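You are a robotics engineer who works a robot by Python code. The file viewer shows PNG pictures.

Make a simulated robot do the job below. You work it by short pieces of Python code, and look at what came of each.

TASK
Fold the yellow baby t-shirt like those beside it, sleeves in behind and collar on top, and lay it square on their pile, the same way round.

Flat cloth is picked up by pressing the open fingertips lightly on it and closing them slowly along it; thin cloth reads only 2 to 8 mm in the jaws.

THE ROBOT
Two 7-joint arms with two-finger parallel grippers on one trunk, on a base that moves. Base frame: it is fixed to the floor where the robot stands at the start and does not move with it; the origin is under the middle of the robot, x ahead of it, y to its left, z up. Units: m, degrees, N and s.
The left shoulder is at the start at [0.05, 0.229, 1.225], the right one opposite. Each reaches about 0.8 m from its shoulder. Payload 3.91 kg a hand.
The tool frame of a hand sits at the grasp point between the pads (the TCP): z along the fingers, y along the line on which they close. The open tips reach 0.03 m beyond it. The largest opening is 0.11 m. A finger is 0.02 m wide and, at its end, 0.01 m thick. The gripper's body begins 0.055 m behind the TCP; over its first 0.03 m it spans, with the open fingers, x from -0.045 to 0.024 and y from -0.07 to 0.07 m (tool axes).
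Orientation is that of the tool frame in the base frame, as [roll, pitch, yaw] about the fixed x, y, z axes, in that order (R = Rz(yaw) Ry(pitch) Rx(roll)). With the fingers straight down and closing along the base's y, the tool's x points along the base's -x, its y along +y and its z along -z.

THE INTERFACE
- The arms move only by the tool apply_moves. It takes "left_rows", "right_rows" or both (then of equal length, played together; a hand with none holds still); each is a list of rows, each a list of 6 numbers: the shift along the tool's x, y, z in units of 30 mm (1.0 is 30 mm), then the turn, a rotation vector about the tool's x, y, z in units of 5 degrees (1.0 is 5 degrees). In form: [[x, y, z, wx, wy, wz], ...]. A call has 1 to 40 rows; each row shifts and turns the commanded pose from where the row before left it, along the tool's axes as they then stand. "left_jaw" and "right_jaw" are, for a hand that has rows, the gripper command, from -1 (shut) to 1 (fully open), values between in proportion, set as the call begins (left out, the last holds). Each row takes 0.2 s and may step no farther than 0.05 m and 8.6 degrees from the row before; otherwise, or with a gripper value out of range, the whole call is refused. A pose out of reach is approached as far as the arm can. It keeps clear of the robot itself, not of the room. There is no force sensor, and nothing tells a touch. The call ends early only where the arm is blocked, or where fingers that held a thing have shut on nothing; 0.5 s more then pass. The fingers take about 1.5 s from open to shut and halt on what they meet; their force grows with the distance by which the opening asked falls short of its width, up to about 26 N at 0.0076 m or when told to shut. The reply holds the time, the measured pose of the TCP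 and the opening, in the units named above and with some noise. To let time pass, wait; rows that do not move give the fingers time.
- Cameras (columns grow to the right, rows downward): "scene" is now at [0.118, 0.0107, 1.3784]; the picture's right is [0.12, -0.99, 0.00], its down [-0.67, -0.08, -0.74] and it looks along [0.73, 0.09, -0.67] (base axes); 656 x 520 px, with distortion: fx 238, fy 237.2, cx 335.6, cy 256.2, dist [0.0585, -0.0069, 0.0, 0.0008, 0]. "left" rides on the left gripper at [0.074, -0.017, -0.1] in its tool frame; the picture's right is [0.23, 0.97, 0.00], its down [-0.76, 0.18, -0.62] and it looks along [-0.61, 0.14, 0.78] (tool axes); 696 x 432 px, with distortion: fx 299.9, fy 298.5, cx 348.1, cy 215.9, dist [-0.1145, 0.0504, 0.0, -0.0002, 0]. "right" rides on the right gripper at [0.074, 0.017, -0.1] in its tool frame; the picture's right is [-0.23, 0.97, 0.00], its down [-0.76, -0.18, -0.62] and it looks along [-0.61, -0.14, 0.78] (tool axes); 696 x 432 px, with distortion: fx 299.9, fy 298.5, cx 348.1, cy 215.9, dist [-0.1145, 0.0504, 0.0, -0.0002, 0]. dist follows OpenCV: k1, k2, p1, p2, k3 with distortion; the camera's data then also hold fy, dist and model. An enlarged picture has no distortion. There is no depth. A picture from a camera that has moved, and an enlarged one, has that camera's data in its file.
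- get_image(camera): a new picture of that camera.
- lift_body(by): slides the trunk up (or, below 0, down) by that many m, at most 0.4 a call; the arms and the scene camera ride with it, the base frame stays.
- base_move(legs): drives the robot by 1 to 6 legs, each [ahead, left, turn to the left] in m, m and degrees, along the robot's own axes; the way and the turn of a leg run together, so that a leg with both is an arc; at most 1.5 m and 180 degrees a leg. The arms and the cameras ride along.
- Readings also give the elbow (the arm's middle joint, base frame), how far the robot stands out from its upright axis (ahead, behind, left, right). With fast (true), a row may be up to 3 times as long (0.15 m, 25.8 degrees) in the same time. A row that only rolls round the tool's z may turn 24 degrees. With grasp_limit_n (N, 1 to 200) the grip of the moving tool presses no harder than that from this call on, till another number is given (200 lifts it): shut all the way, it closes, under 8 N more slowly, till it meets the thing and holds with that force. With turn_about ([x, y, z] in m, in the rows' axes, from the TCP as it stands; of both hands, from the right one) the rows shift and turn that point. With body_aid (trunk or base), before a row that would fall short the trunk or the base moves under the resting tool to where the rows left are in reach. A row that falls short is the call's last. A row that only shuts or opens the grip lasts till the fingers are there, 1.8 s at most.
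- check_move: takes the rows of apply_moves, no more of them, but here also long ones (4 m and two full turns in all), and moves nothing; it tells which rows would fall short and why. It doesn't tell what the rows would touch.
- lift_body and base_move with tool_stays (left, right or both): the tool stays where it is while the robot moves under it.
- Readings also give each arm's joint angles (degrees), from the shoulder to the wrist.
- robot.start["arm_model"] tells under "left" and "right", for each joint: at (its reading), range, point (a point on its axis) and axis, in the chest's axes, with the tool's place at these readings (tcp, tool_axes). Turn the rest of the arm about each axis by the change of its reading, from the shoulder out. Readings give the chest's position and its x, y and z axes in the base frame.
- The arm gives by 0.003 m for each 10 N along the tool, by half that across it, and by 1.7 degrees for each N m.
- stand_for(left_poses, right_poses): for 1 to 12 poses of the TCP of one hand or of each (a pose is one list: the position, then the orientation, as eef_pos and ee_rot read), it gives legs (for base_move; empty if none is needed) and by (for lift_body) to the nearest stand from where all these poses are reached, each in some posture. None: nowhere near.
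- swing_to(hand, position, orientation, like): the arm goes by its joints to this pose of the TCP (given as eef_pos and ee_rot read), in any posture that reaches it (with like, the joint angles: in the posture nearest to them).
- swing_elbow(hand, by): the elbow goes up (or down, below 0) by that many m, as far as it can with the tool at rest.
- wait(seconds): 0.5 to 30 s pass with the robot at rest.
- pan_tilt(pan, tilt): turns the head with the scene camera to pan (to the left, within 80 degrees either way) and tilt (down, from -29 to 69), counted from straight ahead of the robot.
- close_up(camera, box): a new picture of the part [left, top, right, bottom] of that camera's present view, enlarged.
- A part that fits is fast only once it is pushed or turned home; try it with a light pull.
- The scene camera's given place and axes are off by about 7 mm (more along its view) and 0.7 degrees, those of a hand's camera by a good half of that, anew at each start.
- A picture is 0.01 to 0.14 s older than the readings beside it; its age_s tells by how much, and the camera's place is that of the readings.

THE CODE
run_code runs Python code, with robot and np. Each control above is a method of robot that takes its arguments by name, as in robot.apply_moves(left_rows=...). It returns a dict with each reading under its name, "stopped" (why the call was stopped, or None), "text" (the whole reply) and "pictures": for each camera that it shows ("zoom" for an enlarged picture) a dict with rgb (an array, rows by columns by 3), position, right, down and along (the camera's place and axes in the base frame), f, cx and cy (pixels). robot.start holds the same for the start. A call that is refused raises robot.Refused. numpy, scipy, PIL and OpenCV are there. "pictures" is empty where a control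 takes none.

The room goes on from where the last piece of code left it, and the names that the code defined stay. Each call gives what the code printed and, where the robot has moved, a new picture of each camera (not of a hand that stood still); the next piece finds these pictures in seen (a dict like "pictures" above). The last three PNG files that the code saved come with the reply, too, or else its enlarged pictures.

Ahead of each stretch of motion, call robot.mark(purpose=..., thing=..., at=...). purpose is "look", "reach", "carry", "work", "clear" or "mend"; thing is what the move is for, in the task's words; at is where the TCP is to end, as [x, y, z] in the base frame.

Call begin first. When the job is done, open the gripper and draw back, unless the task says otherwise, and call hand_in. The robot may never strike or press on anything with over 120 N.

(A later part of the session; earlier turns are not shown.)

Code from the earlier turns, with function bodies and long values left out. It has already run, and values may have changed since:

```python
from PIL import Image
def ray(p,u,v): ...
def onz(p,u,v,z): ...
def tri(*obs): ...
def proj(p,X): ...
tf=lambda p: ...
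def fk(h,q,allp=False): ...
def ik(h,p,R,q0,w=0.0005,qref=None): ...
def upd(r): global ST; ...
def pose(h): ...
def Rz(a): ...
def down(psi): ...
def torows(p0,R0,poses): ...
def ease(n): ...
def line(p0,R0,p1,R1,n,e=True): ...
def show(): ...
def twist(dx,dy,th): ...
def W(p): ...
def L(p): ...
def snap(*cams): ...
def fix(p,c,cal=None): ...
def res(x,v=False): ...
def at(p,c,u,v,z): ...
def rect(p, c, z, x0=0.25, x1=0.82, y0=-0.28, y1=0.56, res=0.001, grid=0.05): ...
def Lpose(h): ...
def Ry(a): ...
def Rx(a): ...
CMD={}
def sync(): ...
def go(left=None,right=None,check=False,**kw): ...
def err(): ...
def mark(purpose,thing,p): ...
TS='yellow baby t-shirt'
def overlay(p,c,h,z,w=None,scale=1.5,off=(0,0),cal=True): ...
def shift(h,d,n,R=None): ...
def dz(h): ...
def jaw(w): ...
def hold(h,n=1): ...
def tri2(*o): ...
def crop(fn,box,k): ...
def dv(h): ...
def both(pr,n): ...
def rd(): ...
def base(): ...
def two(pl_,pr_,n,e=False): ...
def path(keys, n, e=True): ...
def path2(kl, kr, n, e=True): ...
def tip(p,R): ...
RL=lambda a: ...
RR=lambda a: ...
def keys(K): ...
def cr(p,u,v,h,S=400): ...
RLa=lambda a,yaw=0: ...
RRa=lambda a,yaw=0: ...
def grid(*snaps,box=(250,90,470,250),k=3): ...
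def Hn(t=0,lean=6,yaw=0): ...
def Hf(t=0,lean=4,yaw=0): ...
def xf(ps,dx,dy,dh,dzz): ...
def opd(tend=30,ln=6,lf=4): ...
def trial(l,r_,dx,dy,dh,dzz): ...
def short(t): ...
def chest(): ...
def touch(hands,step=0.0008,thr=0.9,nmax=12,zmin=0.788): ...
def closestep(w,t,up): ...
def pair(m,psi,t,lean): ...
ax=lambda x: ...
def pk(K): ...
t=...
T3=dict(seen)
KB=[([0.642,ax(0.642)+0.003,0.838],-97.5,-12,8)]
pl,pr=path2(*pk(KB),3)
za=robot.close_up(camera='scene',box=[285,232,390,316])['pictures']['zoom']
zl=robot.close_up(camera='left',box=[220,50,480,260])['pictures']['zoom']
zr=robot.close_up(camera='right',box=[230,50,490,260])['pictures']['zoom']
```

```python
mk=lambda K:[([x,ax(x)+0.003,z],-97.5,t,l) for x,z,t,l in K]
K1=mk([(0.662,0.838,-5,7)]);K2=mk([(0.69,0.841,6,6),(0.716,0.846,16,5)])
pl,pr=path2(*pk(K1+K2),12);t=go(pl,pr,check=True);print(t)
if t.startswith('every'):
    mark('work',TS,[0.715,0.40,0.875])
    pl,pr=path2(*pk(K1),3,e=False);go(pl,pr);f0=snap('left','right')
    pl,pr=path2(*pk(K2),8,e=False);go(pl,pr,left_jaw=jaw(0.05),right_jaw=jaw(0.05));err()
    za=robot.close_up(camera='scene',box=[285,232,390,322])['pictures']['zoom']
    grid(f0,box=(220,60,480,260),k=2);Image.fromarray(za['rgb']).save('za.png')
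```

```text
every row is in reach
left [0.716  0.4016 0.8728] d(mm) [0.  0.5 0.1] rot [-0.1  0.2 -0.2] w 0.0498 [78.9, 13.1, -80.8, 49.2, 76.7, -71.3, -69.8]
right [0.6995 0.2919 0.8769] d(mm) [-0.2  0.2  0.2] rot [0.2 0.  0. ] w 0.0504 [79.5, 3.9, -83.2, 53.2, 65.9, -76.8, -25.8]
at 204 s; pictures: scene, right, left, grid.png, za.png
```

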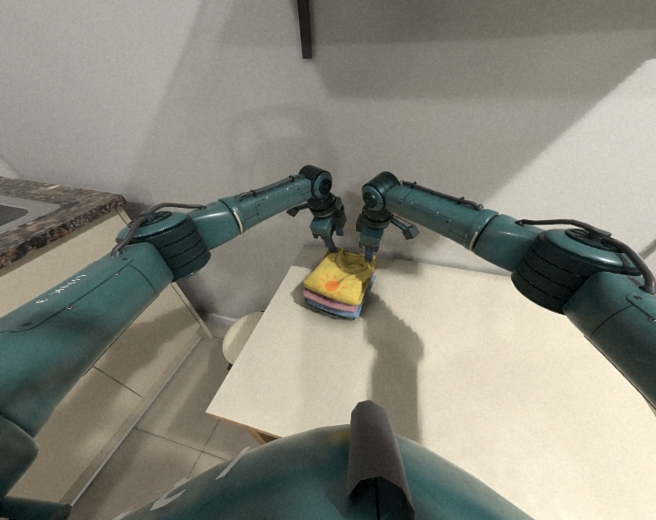

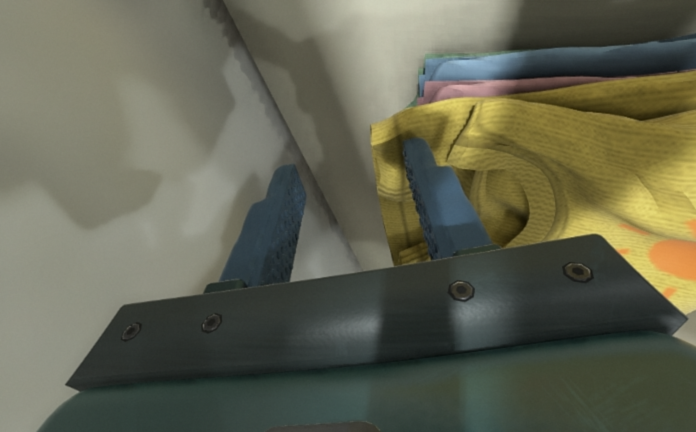

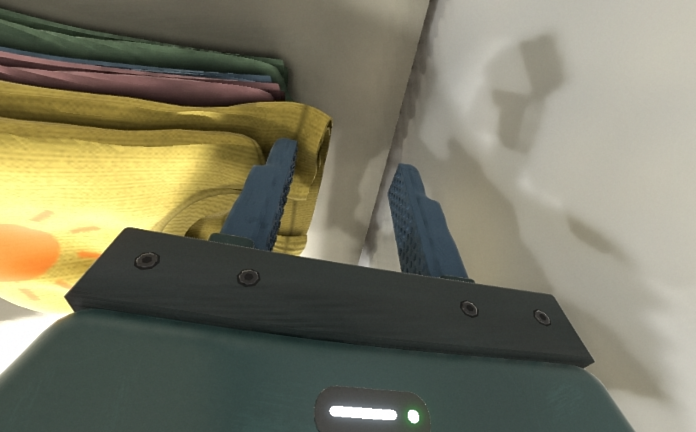

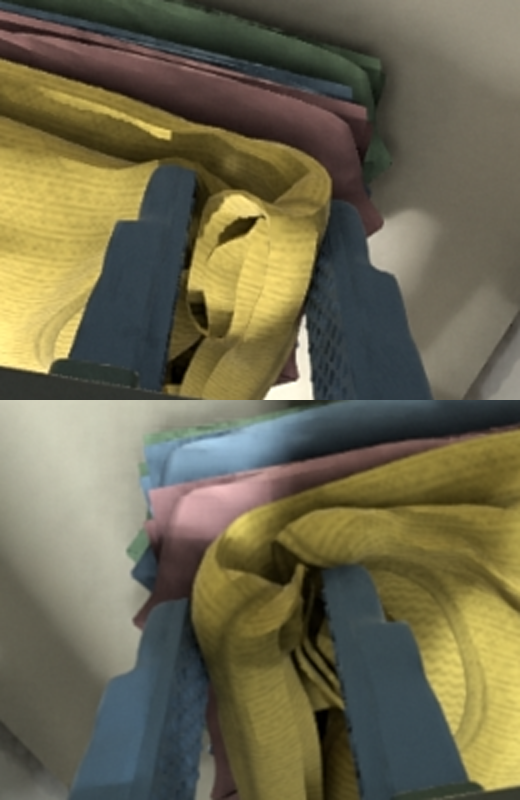

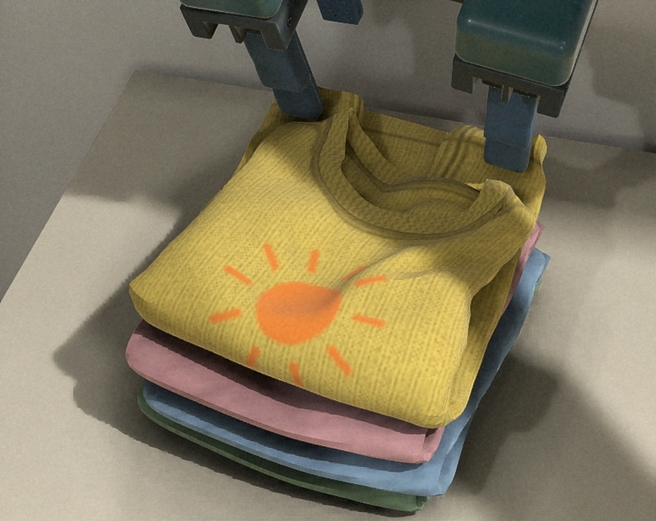

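```python
mark('clear',TS,[0.67,0.41,0.93])
pl,pr=path2(*pk(mk([(0.712,0.87,14,5),(0.685,0.905,8,5)])),7);t=go(pl,pr,check=True);print(t)
go(pl,pr,left_jaw=jaw(0.03),right_jaw=jaw(0.03));err()
za=robot.close_up(camera='scene',box=[288,238,388,324])['pictures']['zoom']
U0=snap('left','right')
Image.fromarray(za['rgb']).save('za.png')
Image.fromarray(np.hstack([rect(p,c,0.83,0.49,0.77,0.24,0.48,0.0005,grid=0.025) for p,c in((U0['left'],'l'),(za,'s'),(U0['right'],'r'))])).save('pile.png')
```

```text
every row is in reach
left [0.6893 0.4053 0.9325] d(mm) [ 0.3  0.1 -0.1] rot [-0.   0.1 -0. ] w 0.0296 [84.3, 14.2, -78.4, 52.0, 81.1, -85.5, -68.0]
right [0.6724 0.296  0.9367] d(mm) [-0.4  0.2  0.1] rot [ 0.1 -0.3  0.1] w 0.0304 [83.8, 4.4, -77.7, 55.8, 73.0, -87.9, -26.0]
at 206 s; pictures: scene, right, left, za.png, pile.png
```

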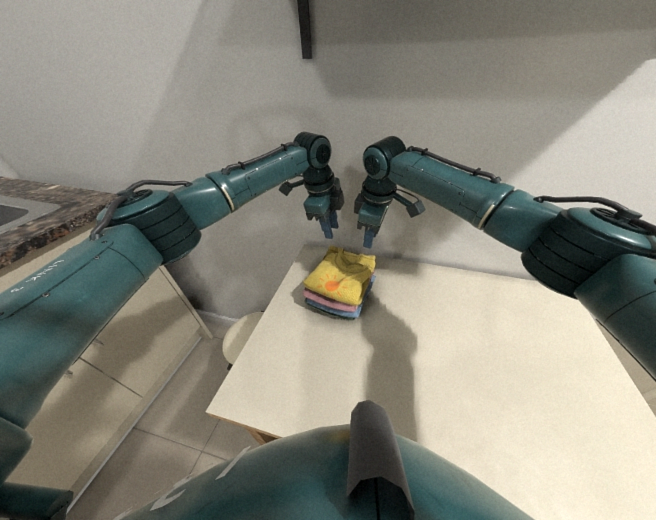

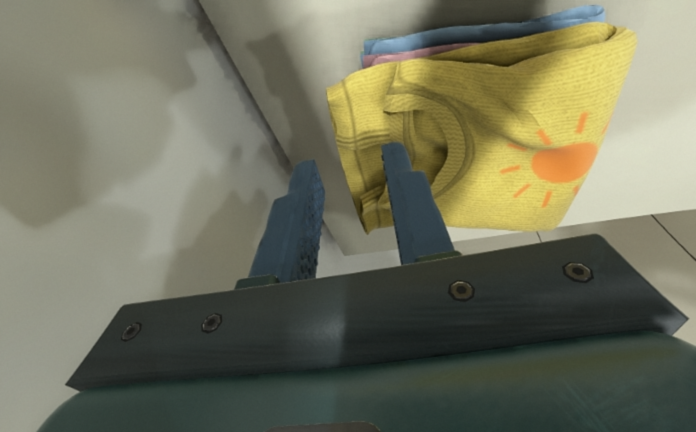

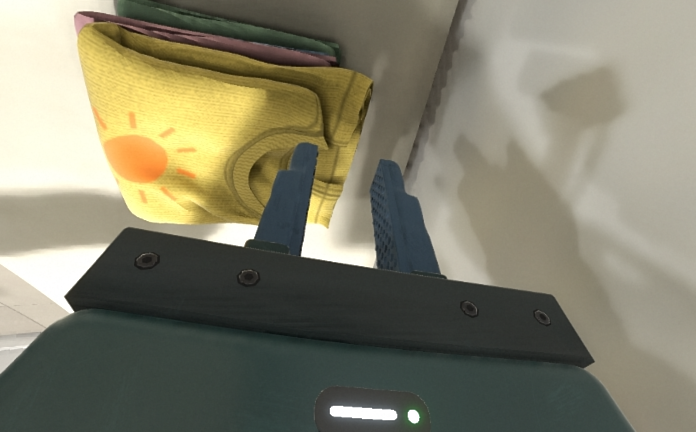

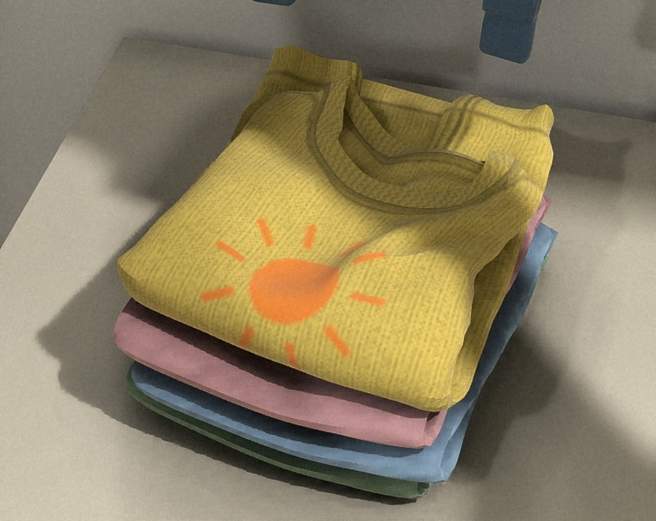

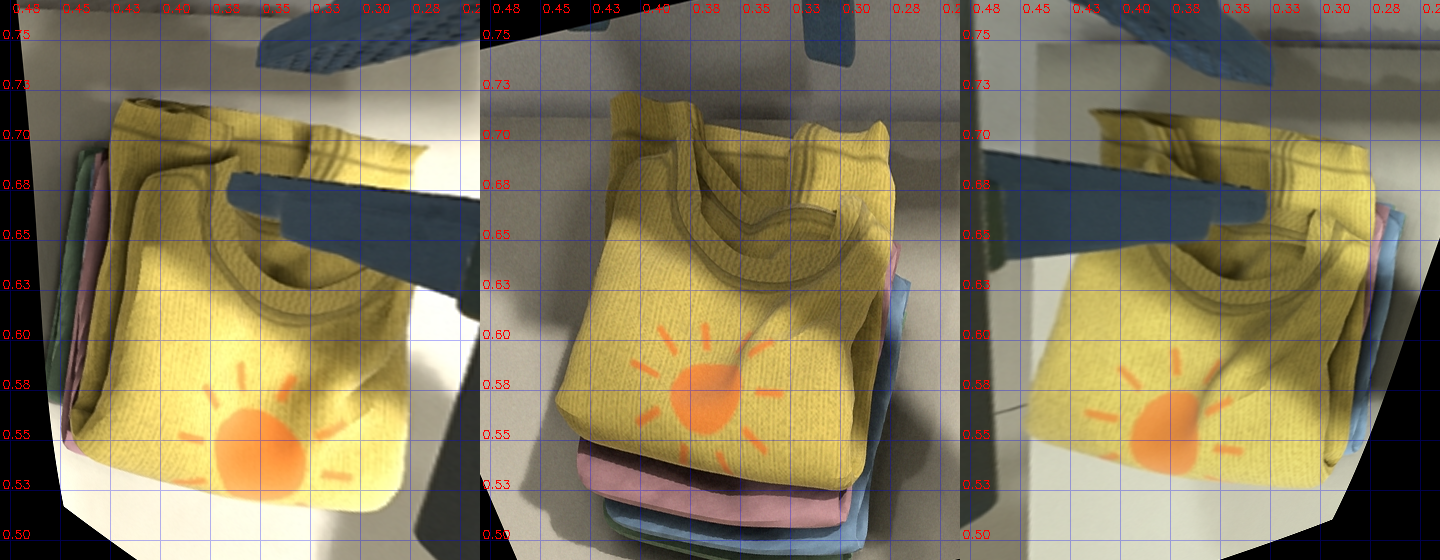

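```python
Ul,Ur=U0['left'],U0['right']
print('sun',tri2(('s',za,294,290),('r',Ur,565,163),('l',Ul,135,159)))
print('hem L',tri2(('s',za,277,47),('l',Ul,373,80),('r',Ur,365,232)))
print('hem R',tri2(('s',za,548,105),('r',Ur,327,87),('l',Ul,328,229)))
print('fold L',tri2(('s',za,118,265),('l',Ul,79,30)))
print('fold R',tri2(('s',za,450,408),('r',Ur,632,30)))
print('shoulder L',tri2(('s',za,283,93),('l',Ul,317,94)))
print('shoulder R',tri2(('s',za,542,190),('r',Ur,398,63)))
print('collar tip R',tri2(('s',za,492,153),('r',Ur,384,108)))
print('neck low',tri2(('s',za,400,214),('r',Ur,473,152),('l',Ul,225,168)))
zl=robot.close_up(camera='left',box=[60,0,400,240])['pictures']['zoom']
zr=robot.close_up(camera='right',box=[310,0,650,245])['pictures']['zoom']
```

```text
sun (array([0.556 , 0.3629, 0.8478]), [0.0013, 0.0032, 0.0038])
hem L (array([0.7201, 0.4159, 0.8279]), [0.0029, 0.0019, 0.0033])
hem R (array([0.6945, 0.2761, 0.8403]), [0.0032, 0.0042, 0.0016])
fold L (array([0.5546, 0.4396, 0.8434]), [0.0041, 0.0041])
fold R (array([0.5294, 0.2954, 0.8295]), [0.0022, 0.0022])
shoulder L (array([0.6841, 0.4041, 0.8317]), [0.0033, 0.0033])
shoulder R (array([0.6476, 0.2744, 0.8351]), [0.0001, 0.0001])
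collar tip R (array([0.6632, 0.2984, 0.8369]), [0.0006, 0.0006])
neck low (array([0.6135, 0.3399, 0.8378]), [0.0093, 0.0043, 0.0071])
at 206 s; pictures: 387_zoom.png, 388_zoom.png
```

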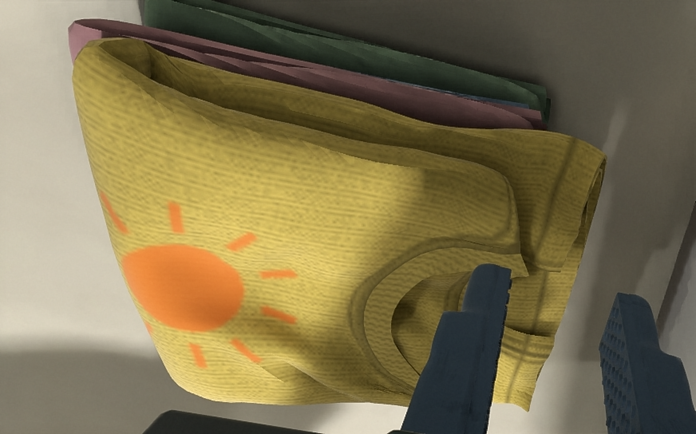

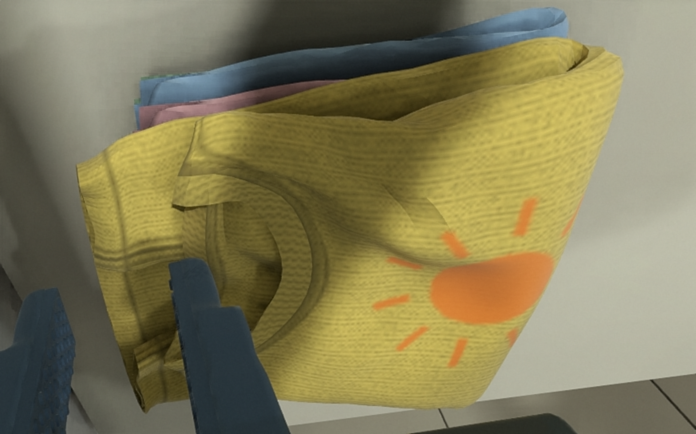

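```python
mark('mend',TS,[0.67,0.397,0.865])
HL=lambda t=-3,l=4,y=-101:Hn(t,l,y);HR=lambda t=-3,l=4,y=-101:Hf(t,l,y)
kl=[CMD['left'],tip([0.670,0.397,0.852],HL())];kr=[CMD['right'],tip([0.639,0.283,0.854],HR())]
pl,pr=path2(kl,kr,8);t=go(pl,pr,check=True);print(t)
if t.startswith('every'):
    go(pl,pr,left_jaw=jaw(0.042),right_jaw=jaw(0.042));err()
    N0=snap('left','right')
    Image.fromarray(np.vstack([overlay(N0['right'],'r','right',0.832,cal=False,scale=2)[50:550,400:1200],overlay(N0['left'],'l','left',0.830,cal=False,scale=2)[50:550,200:1000]])).save('ov.png')
    za=robot.close_up(camera='scene',box=[300,230,390,302])['pictures']['zoom'];Image.fromarray(za['rgb']).save('za.png')
```

```text
every row is in reach
left [0.6721 0.3982 0.8818] d(mm) [ 0.2 -0.6 -0.1] rot [-0. -0. -0.] w 0.0418 [81.3, 6.7, -80.0, 39.2, 82.2, -90.8, -76.1]
right [0.6401 0.2806 0.8831] d(mm) [-0.1 -0.1 -0.8] rot [ 0.   0.1 -0.2] w 0.0424 [78.4, 6.7, -78.3, 56.6, 79.1, -89.7, -23.2]
at 208 s; pictures: scene, right, left, ov.png, za.png
```

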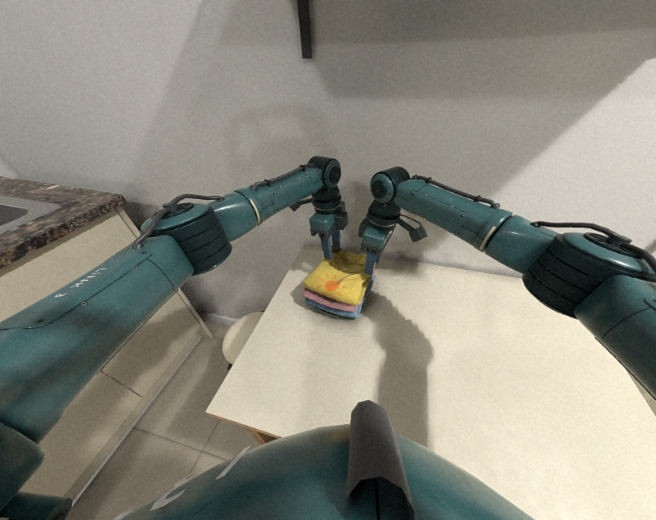

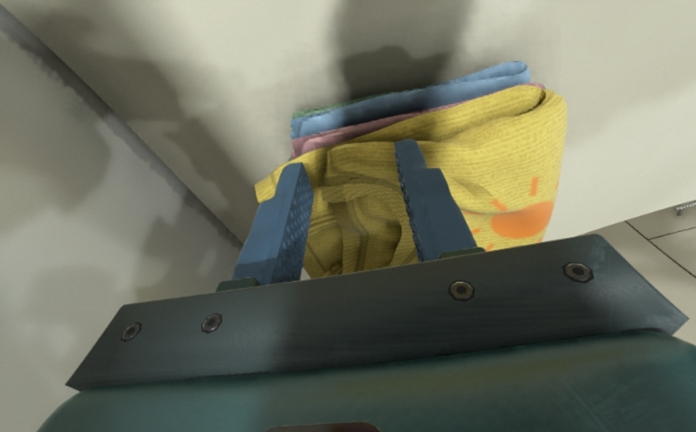

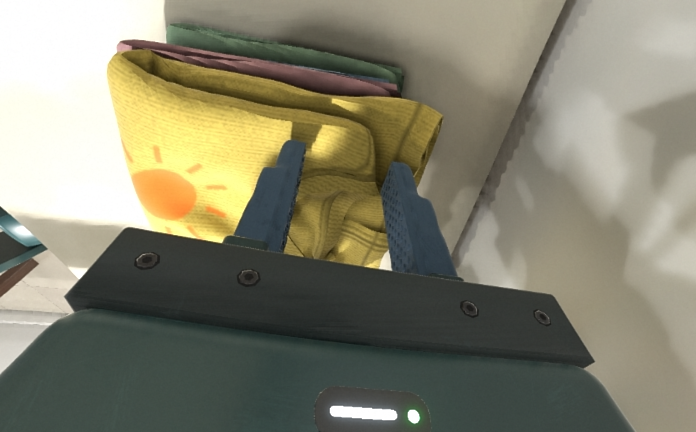

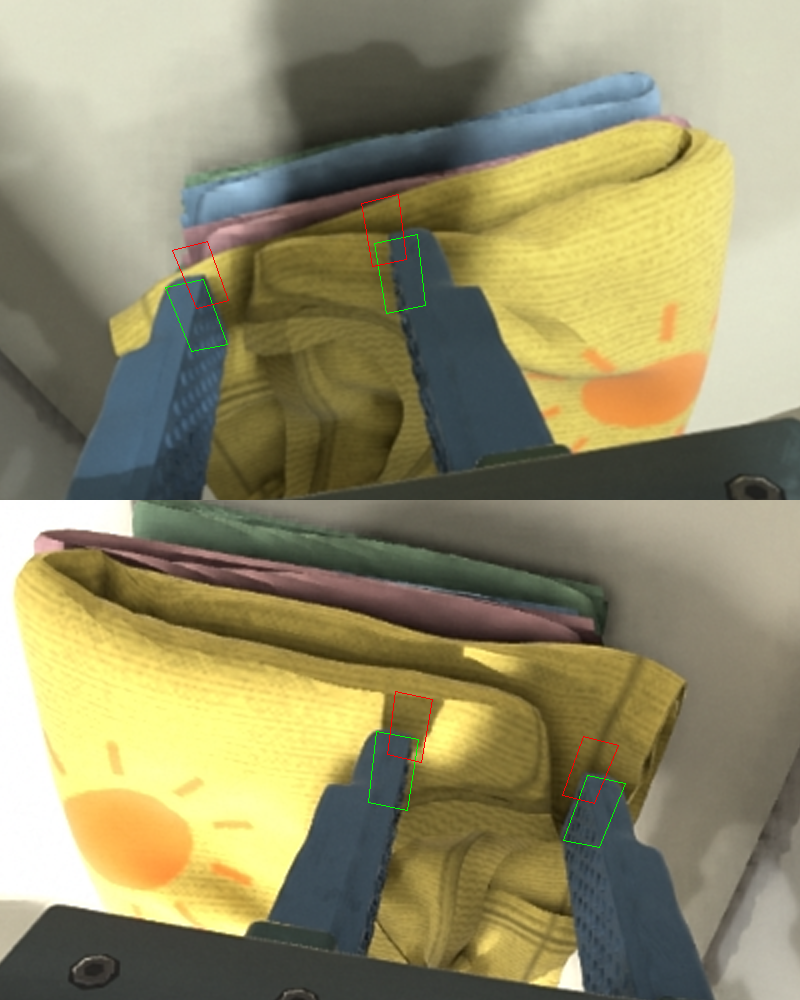

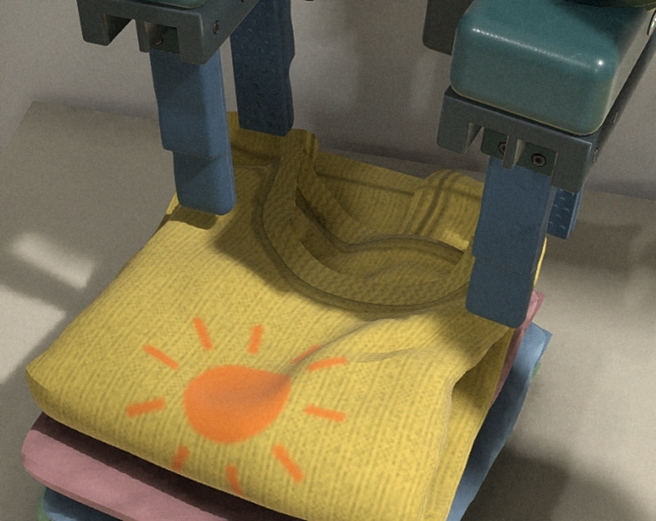

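```python
kl=[CMD['left'],tip([0.666,0.395,0.845],HL()),tip([0.666,0.394,0.831],HL())];kr=[CMD['right'],tip([0.642,0.293,0.847],HR()),tip([0.642,0.294,0.832],HR())]
pl,pr=path2(kl,kr,7);go(pl,pr);err()
g0=snap('left','right');grid(g0,box=(220,70,480,260))
za=robot.close_up(camera='scene',box=[300,230,390,302])['pictures']['zoom'];Image.fromarray(za['rgb']).save('za.png')
```

```text
left [0.6687 0.3956 0.8613] d(mm) [ 0.8 -0.1  0.4] rot [-0.1  0.  -0. ] w 0.0418 [79.2, 6.8, -80.2, 39.9, 81.3, -89.0, -75.6]
right [0.643  0.2922 0.8616] d(mm) [-0.1  0.5 -0.3] rot [ 0.   0.1 -0.1] w 0.0424 [76.8, 3.6, -78.8, 51.6, 77.8, -87.5, -25.1]
at 210 s; pictures: scene, right, left, grid.png, za.png
```

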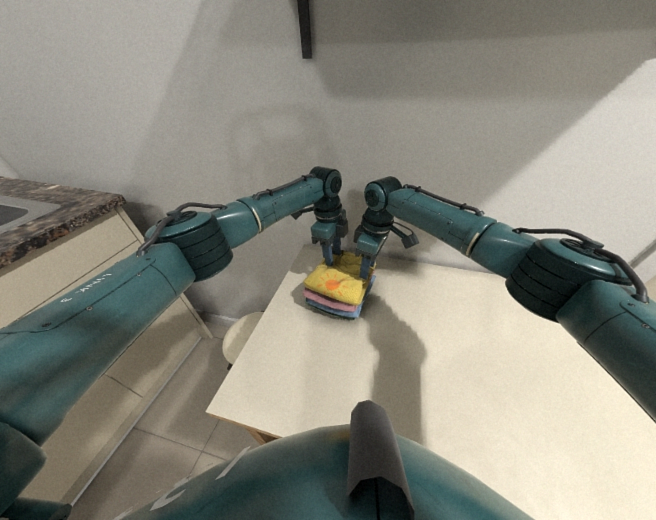

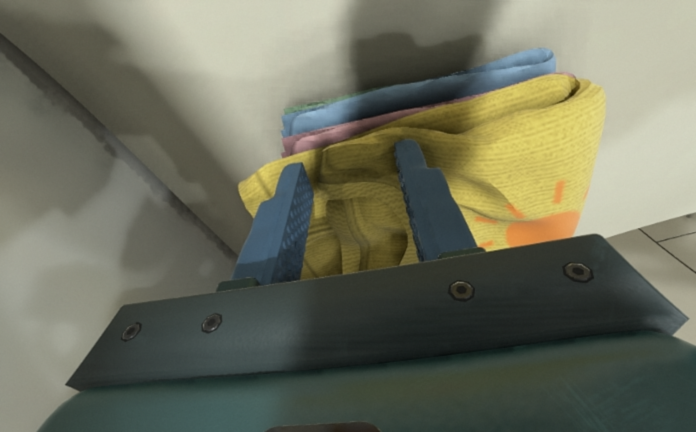

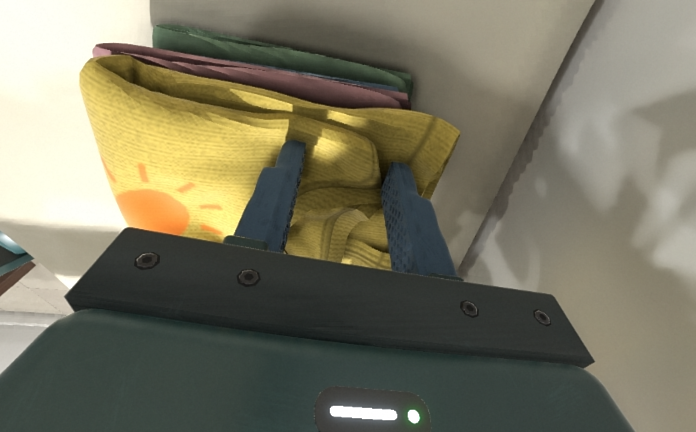

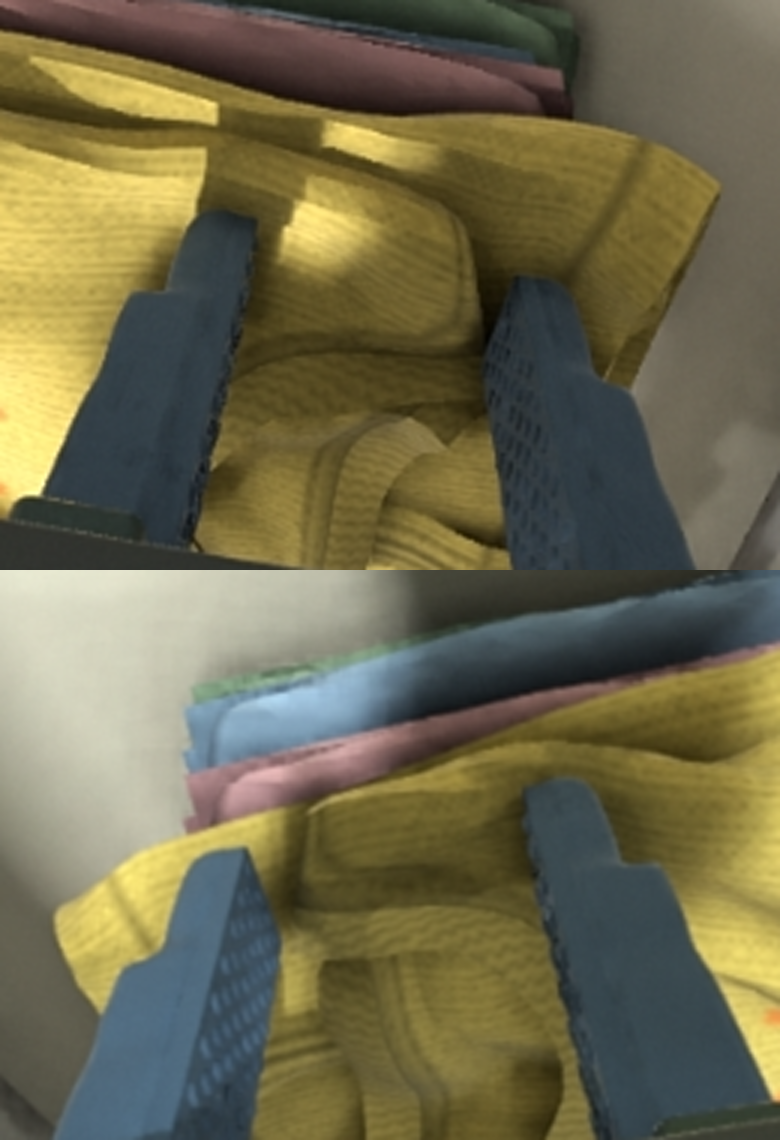

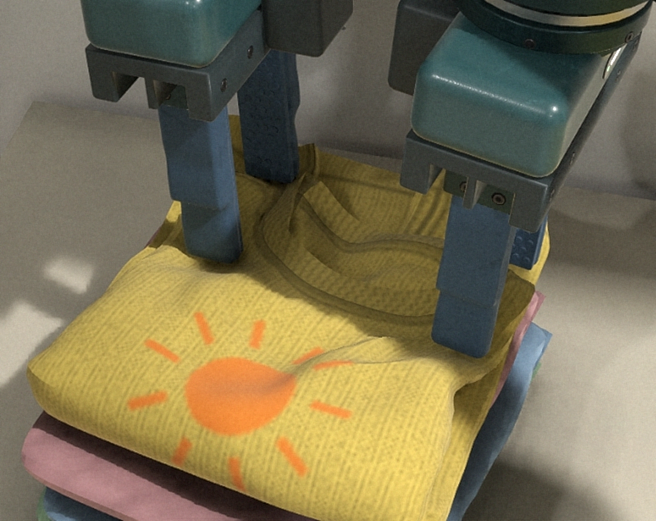

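```python
for w in(0.033,0.024):
    go(hold('left'),hold('right'),left_jaw=jaw(w),right_jaw=jaw(w))
err();g1=snap('left','right');grid(g0,g1,box=(220,70,480,260))
```

```text
left [0.669  0.3957 0.8614] d(mm) [ 1.  -0.1  0.5] rot [-0.1  0.1 -0. ] w 0.0218 [79.2, 6.6, -80.1, 39.5, 81.3, -89.1, -75.9]
right [0.6431 0.2921 0.8621] d(mm) [-0.   0.5  0.2] rot [ 0.   0.2 -0.1] w 0.0227 [76.8, 3.6, -78.7, 51.6, 77.9, -87.5, -25.2]
at 212 s; pictures: scene, right, left, grid.png
```

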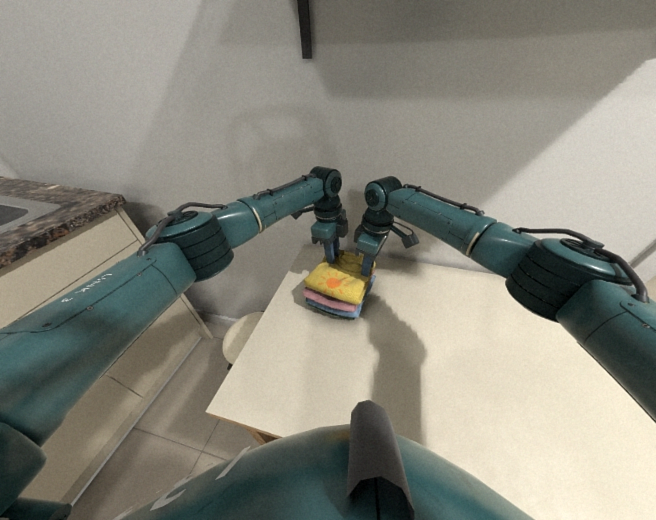

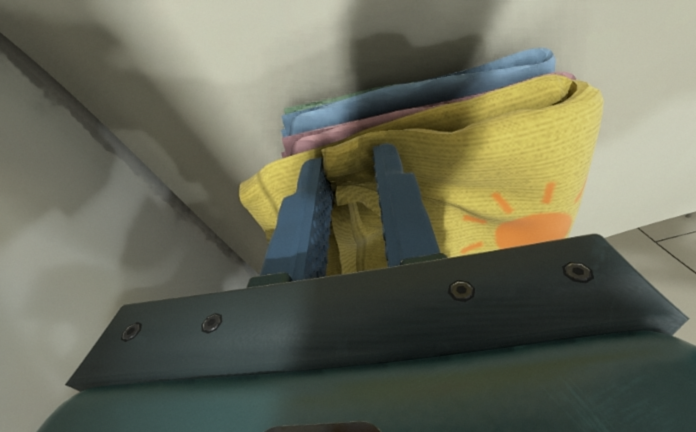

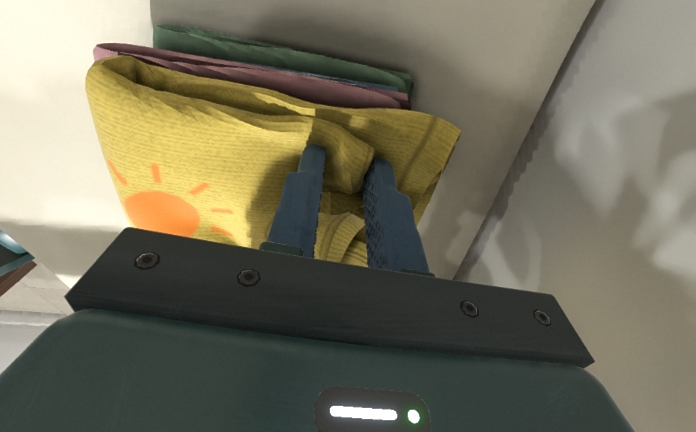

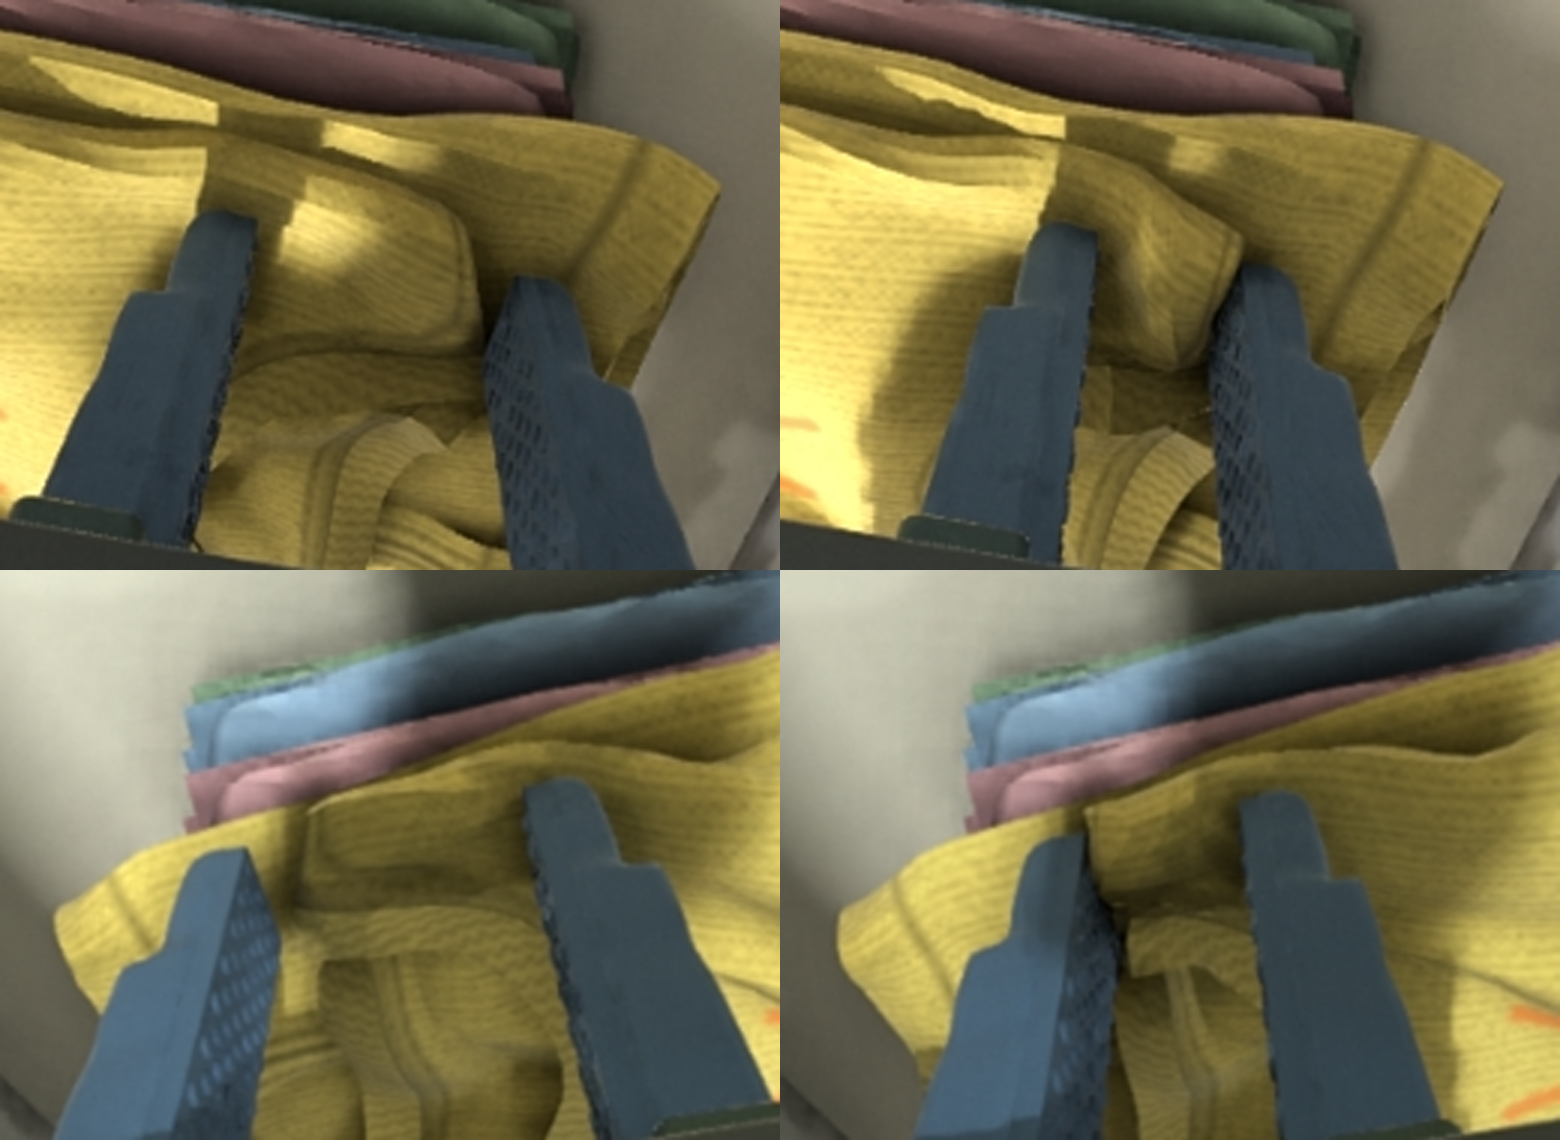

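```python
go(hold('left'),hold('right'),left_jaw=jaw(0.014),right_jaw=jaw(0.014))
go(hold('left',2),hold('right',2),left_jaw=-1,right_jaw=-1);err();g2=snap('left','right')
kl=[CMD['left'],tip([0.674,0.395,0.840],HL(0)),tip([0.687,0.396,0.838],HL(2))];kr=[CMD['right'],tip([0.651,0.292,0.841],HR(0)),tip([0.665,0.289,0.839],HR(2))]
pl,pr=path2(kl,kr,7);t=go(pl,pr,check=True);print(t)
if t.startswith('every'):
    mark('mend',TS,[0.687,0.396,0.868]);go(pl,pr);err()
g3=snap('left','right');grid(g2,g3,box=(200,60,500,260),k=2)
za=robot.close_up(camera='scene',box=[288,236,392,324])['pictures']['zoom'];Image.fromarray(za['rgb']).save('za.png')
```

```text
left [0.6681 0.3955 0.8618] d(mm) [ 0.2 -0.2  0.9] rot [ 0.   0.1 -0. ] w 0.0038 [79.2, 6.8, -80.1, 39.8, 81.3, -89.2, -75.6]
right [0.6431 0.2919 0.8621] d(mm) [-0.   0.3  0.2] rot [ 0.2  0.3 -0.1] w 0.0046 [76.8, 3.5, -78.6, 51.5, 77.9, -87.5, -25.3]
every row is in reach
left [0.687  0.3975 0.8677] d(mm) [ 0.6 -0.8 -0.2] rot [-0.3  0.1 -0.2] w 0.0038 [80.3, 7.2, -81.7, 39.2, 82.2, -84.1, -77.0]
right [0.6638 0.288  0.8688] d(mm) [ 0.3  0.9 -0.1] rot [-0.  -0.1 -0. ] w 0.0046 [78.0, 3.3, -79.6, 50.6, 74.5, -85.2, -25.8]
at 216 s; pictures: scene, right, left, grid.png, za.png
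```

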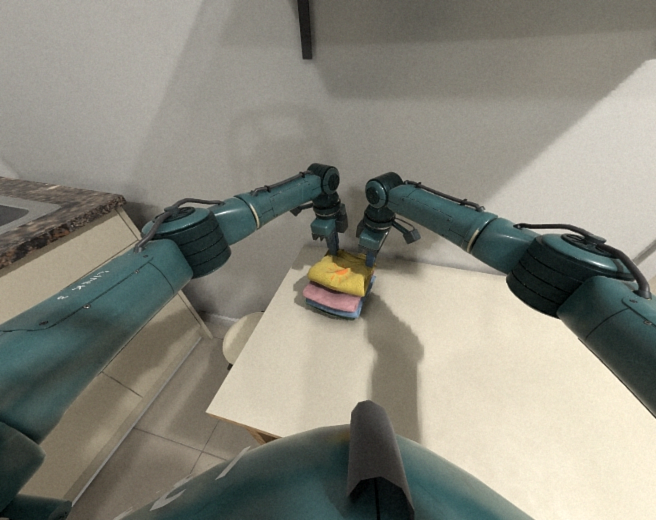

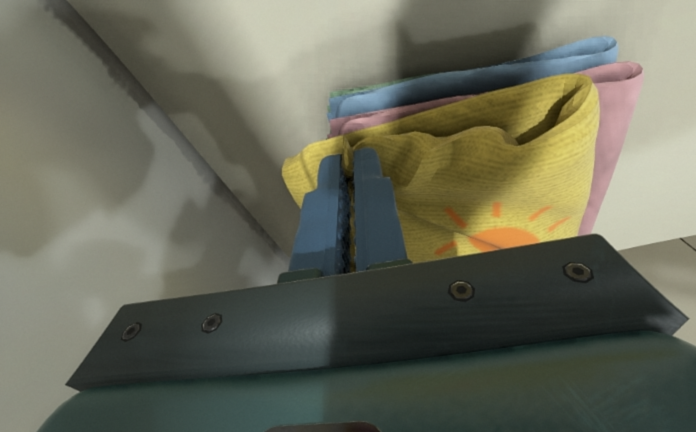

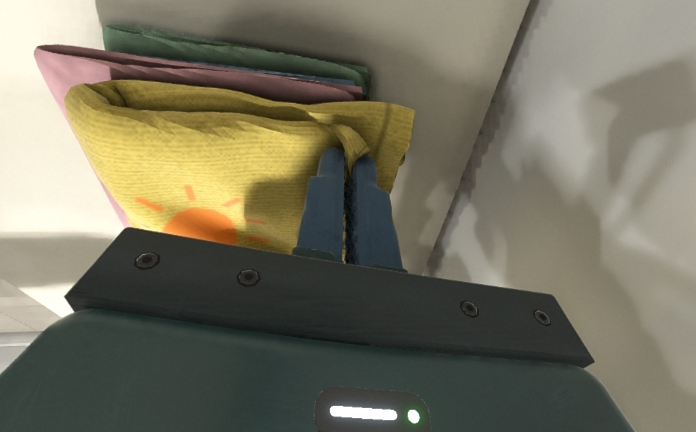

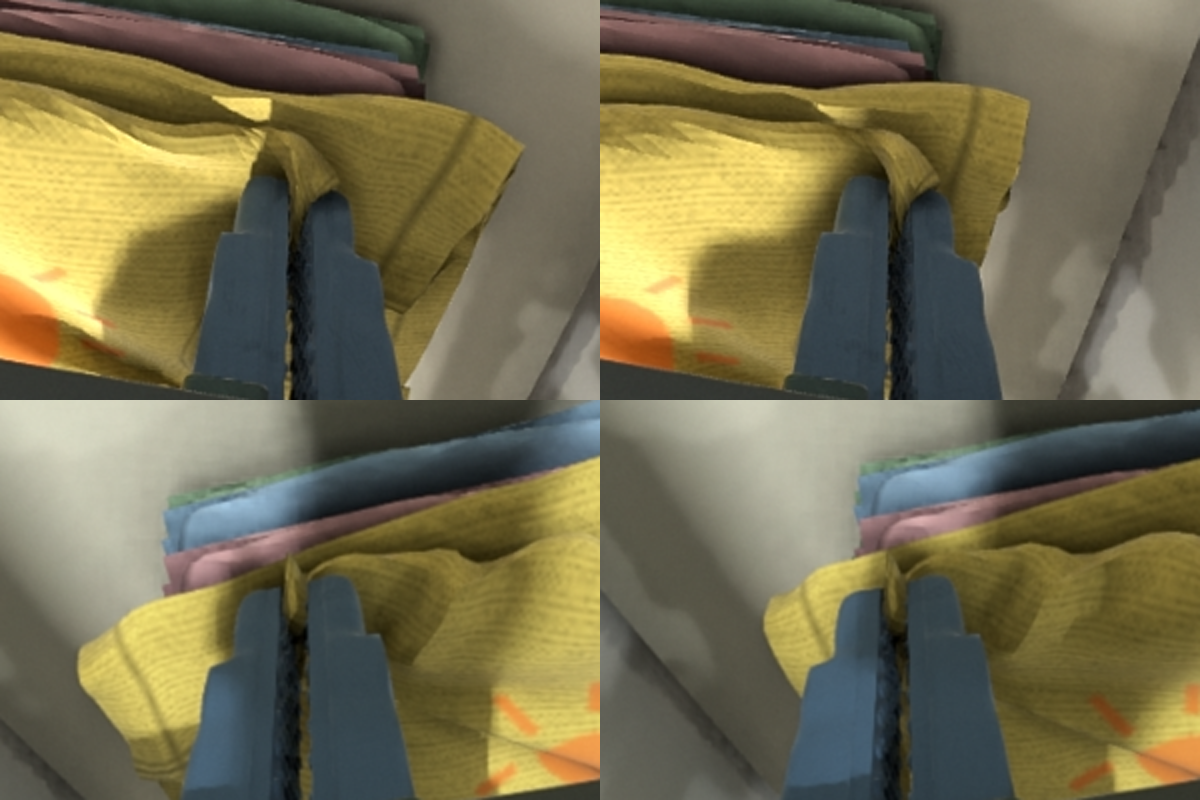

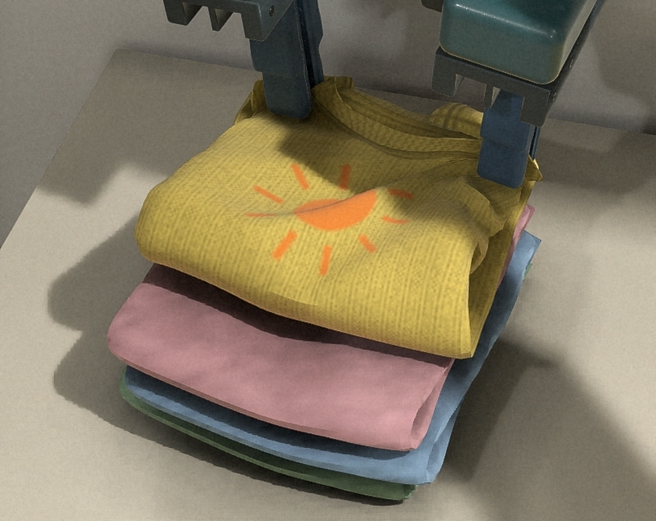

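```python
V0=dict(seen);Vl,Vr=V0['left'],V0['right']
print('fold L',tri2(('s',za,137,235),('l',Vl,66,98)))
print('fold R',tri2(('s',za,470,356),('r',Vr,591,78)))
print('sun',tri2(('s',za,335,210),('r',Vr,503,243),('l',Vl,201,231)))
print('hem L',L(onz(fix(Vl,'l'),414,110,0.825)),'hem R',L(onz(fix(Vr,'r'),283,163,0.832)))
zl=robot.close_up(camera='left',box=[20,10,440,270])['pictures']['zoom']
zr=robot.close_up(camera='right',box=[260,10,660,260])['pictures']['zoom']
```

```text
fold L (array([0.5704, 0.4314, 0.8519]), [0.0026, 0.0026])
fold R (array([0.5576, 0.2851, 0.8315]), [0.0008, 0.0008])
sun (array([0.6042, 0.3511, 0.8511]), [0.0012, 0.0018, 0.0017])
hem L [0.7251 0.4179 0.825 ] hem R [0.6926 0.2712 0.832 ]
at 216 s; pictures: 415_zoom.png, 416_zoom.png
```

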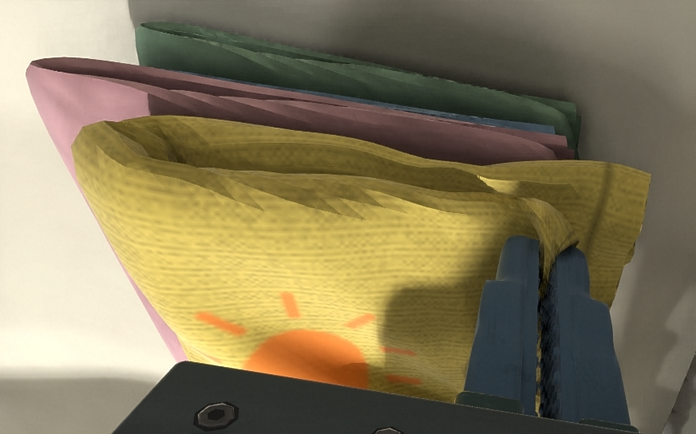

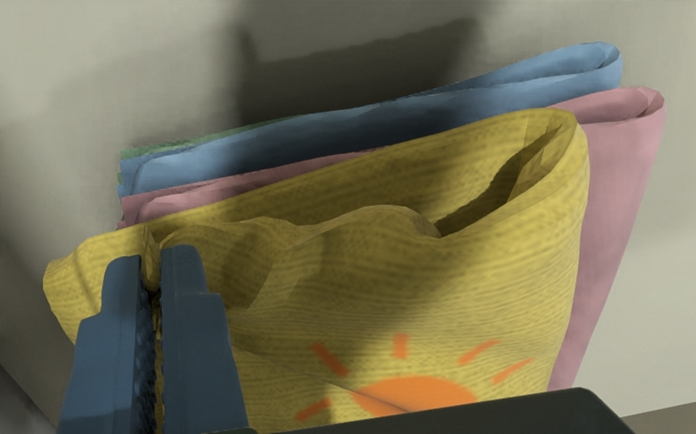

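```python
kl=[CMD['left'],tip([0.686,0.397,0.837],HL(2))];kr=[CMD['right'],tip([0.660,0.290,0.838],HR(2))]
go(*path2(kl,kr,2))
mark('clear',TS,[0.72,0.397,0.89])
go(hold('left',2),hold('right',2),left_jaw=jaw(0.018),right_jaw=jaw(0.018))
kl=[CMD['left'],tip([0.698,0.396,0.853],HL(7)),tip([0.725,0.393,0.872],HL(15))];kr=[CMD['right'],tip([0.672,0.290,0.854],HR(7)),tip([0.705,0.287,0.873],HR(15))]
pl,pr=path2(kl,kr,8);t=go(pl,pr,check=True);print(t)
if t.startswith('every'):
    go(pl,pr);err()
za=robot.close_up(camera='scene',box=[288,236,392,324])['pictures']['zoom']
W0=snap('left','right')
Image.fromarray(za['rgb']).save('za.png')
Image.fromarray(np.hstack([rect(p,c,0.83,0.49,0.79,0.24,0.48,0.0005,grid=0.025) for p,c in((W0['left'],'l'),(za,'s'),(W0['right'],'r'))])).save('pile.png')
```

```text
every row is in reach
left [0.7189 0.3961 0.9009] d(mm) [ 1.1 -0.5 -0. ] rot [-0.1  0.3 -0.2] w 0.0178 [81.6, 11.2, -79.6, 46.7, 77.9, -75.3, -74.0]
right [0.697  0.2868 0.9015] d(mm) [-0.   0.4 -0.4] rot [-0.1  0.  -0.1] w 0.0176 [81.5, 3.8, -81.7, 53.5, 66.3, -81.7, -22.6]
at 220 s; pictures: scene, right, left, za.png, pile.png
```

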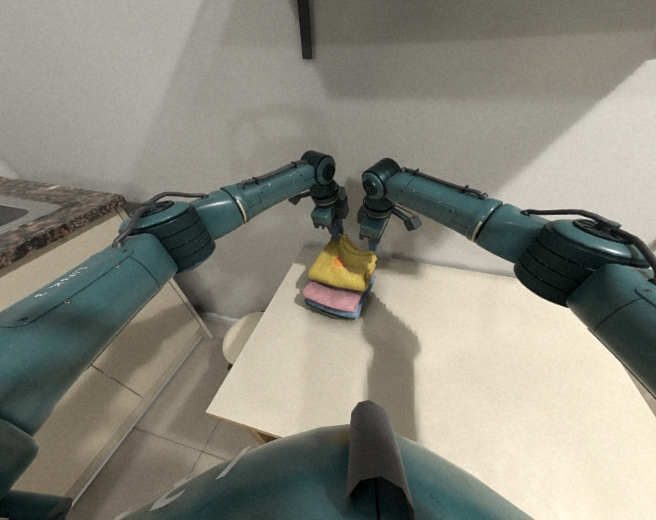

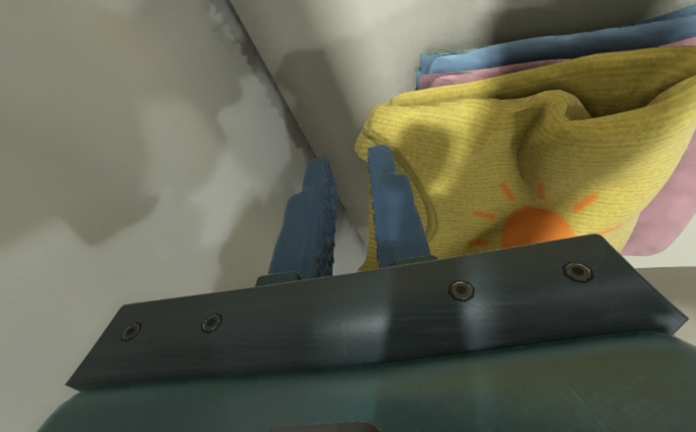

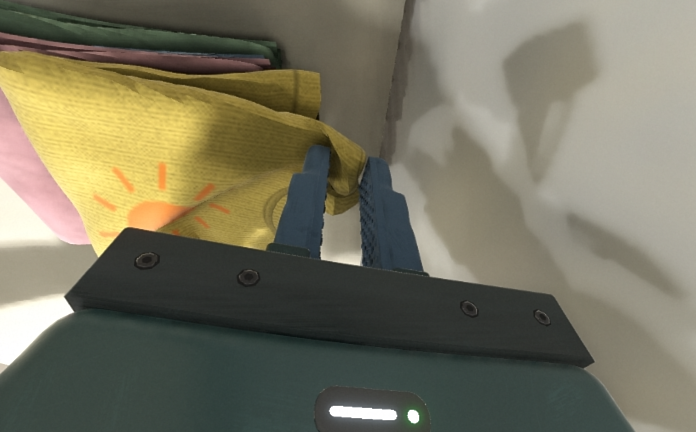

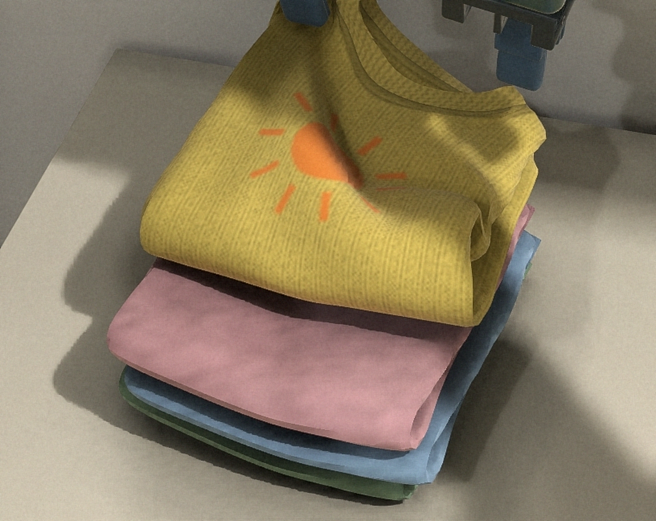

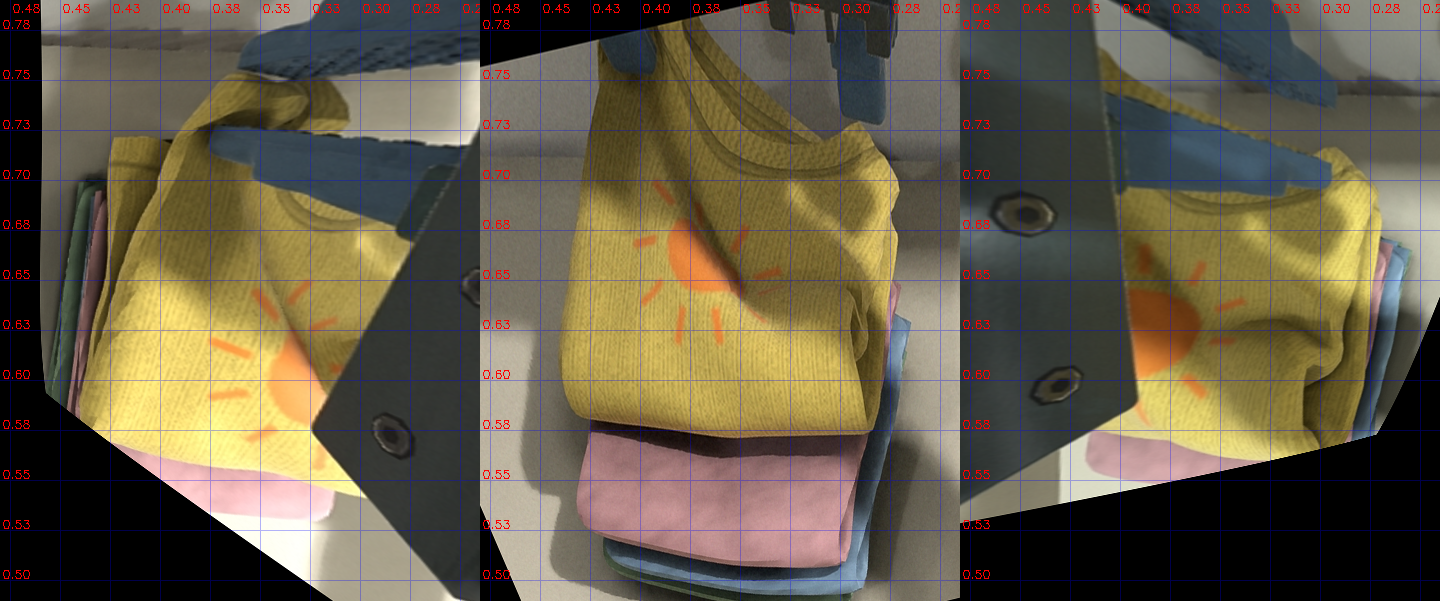

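```python
import inspect
print(CMD)
z=robot.close_up(camera='scene',box=[288,236,392,324])
sl,sr=snap('left','right')
```

```text
{'left': (array([0.7178, 0.3965, 0.9009]), array([[ 0.2081,  0.9482,  0.2401],
       [ 0.9758, -0.1843, -0.1177],
       [-0.0674,  0.2588, -0.9636]])), 'right': (array([0.697 , 0.2864, 0.9019]), array([[-0.1726, -0.9482,  0.2668],
       [-0.9827,  0.1843,  0.0192],
       [-0.0674, -0.2588, -0.9636]]))}
at 220 s; pictures: 425_zoom.png
```

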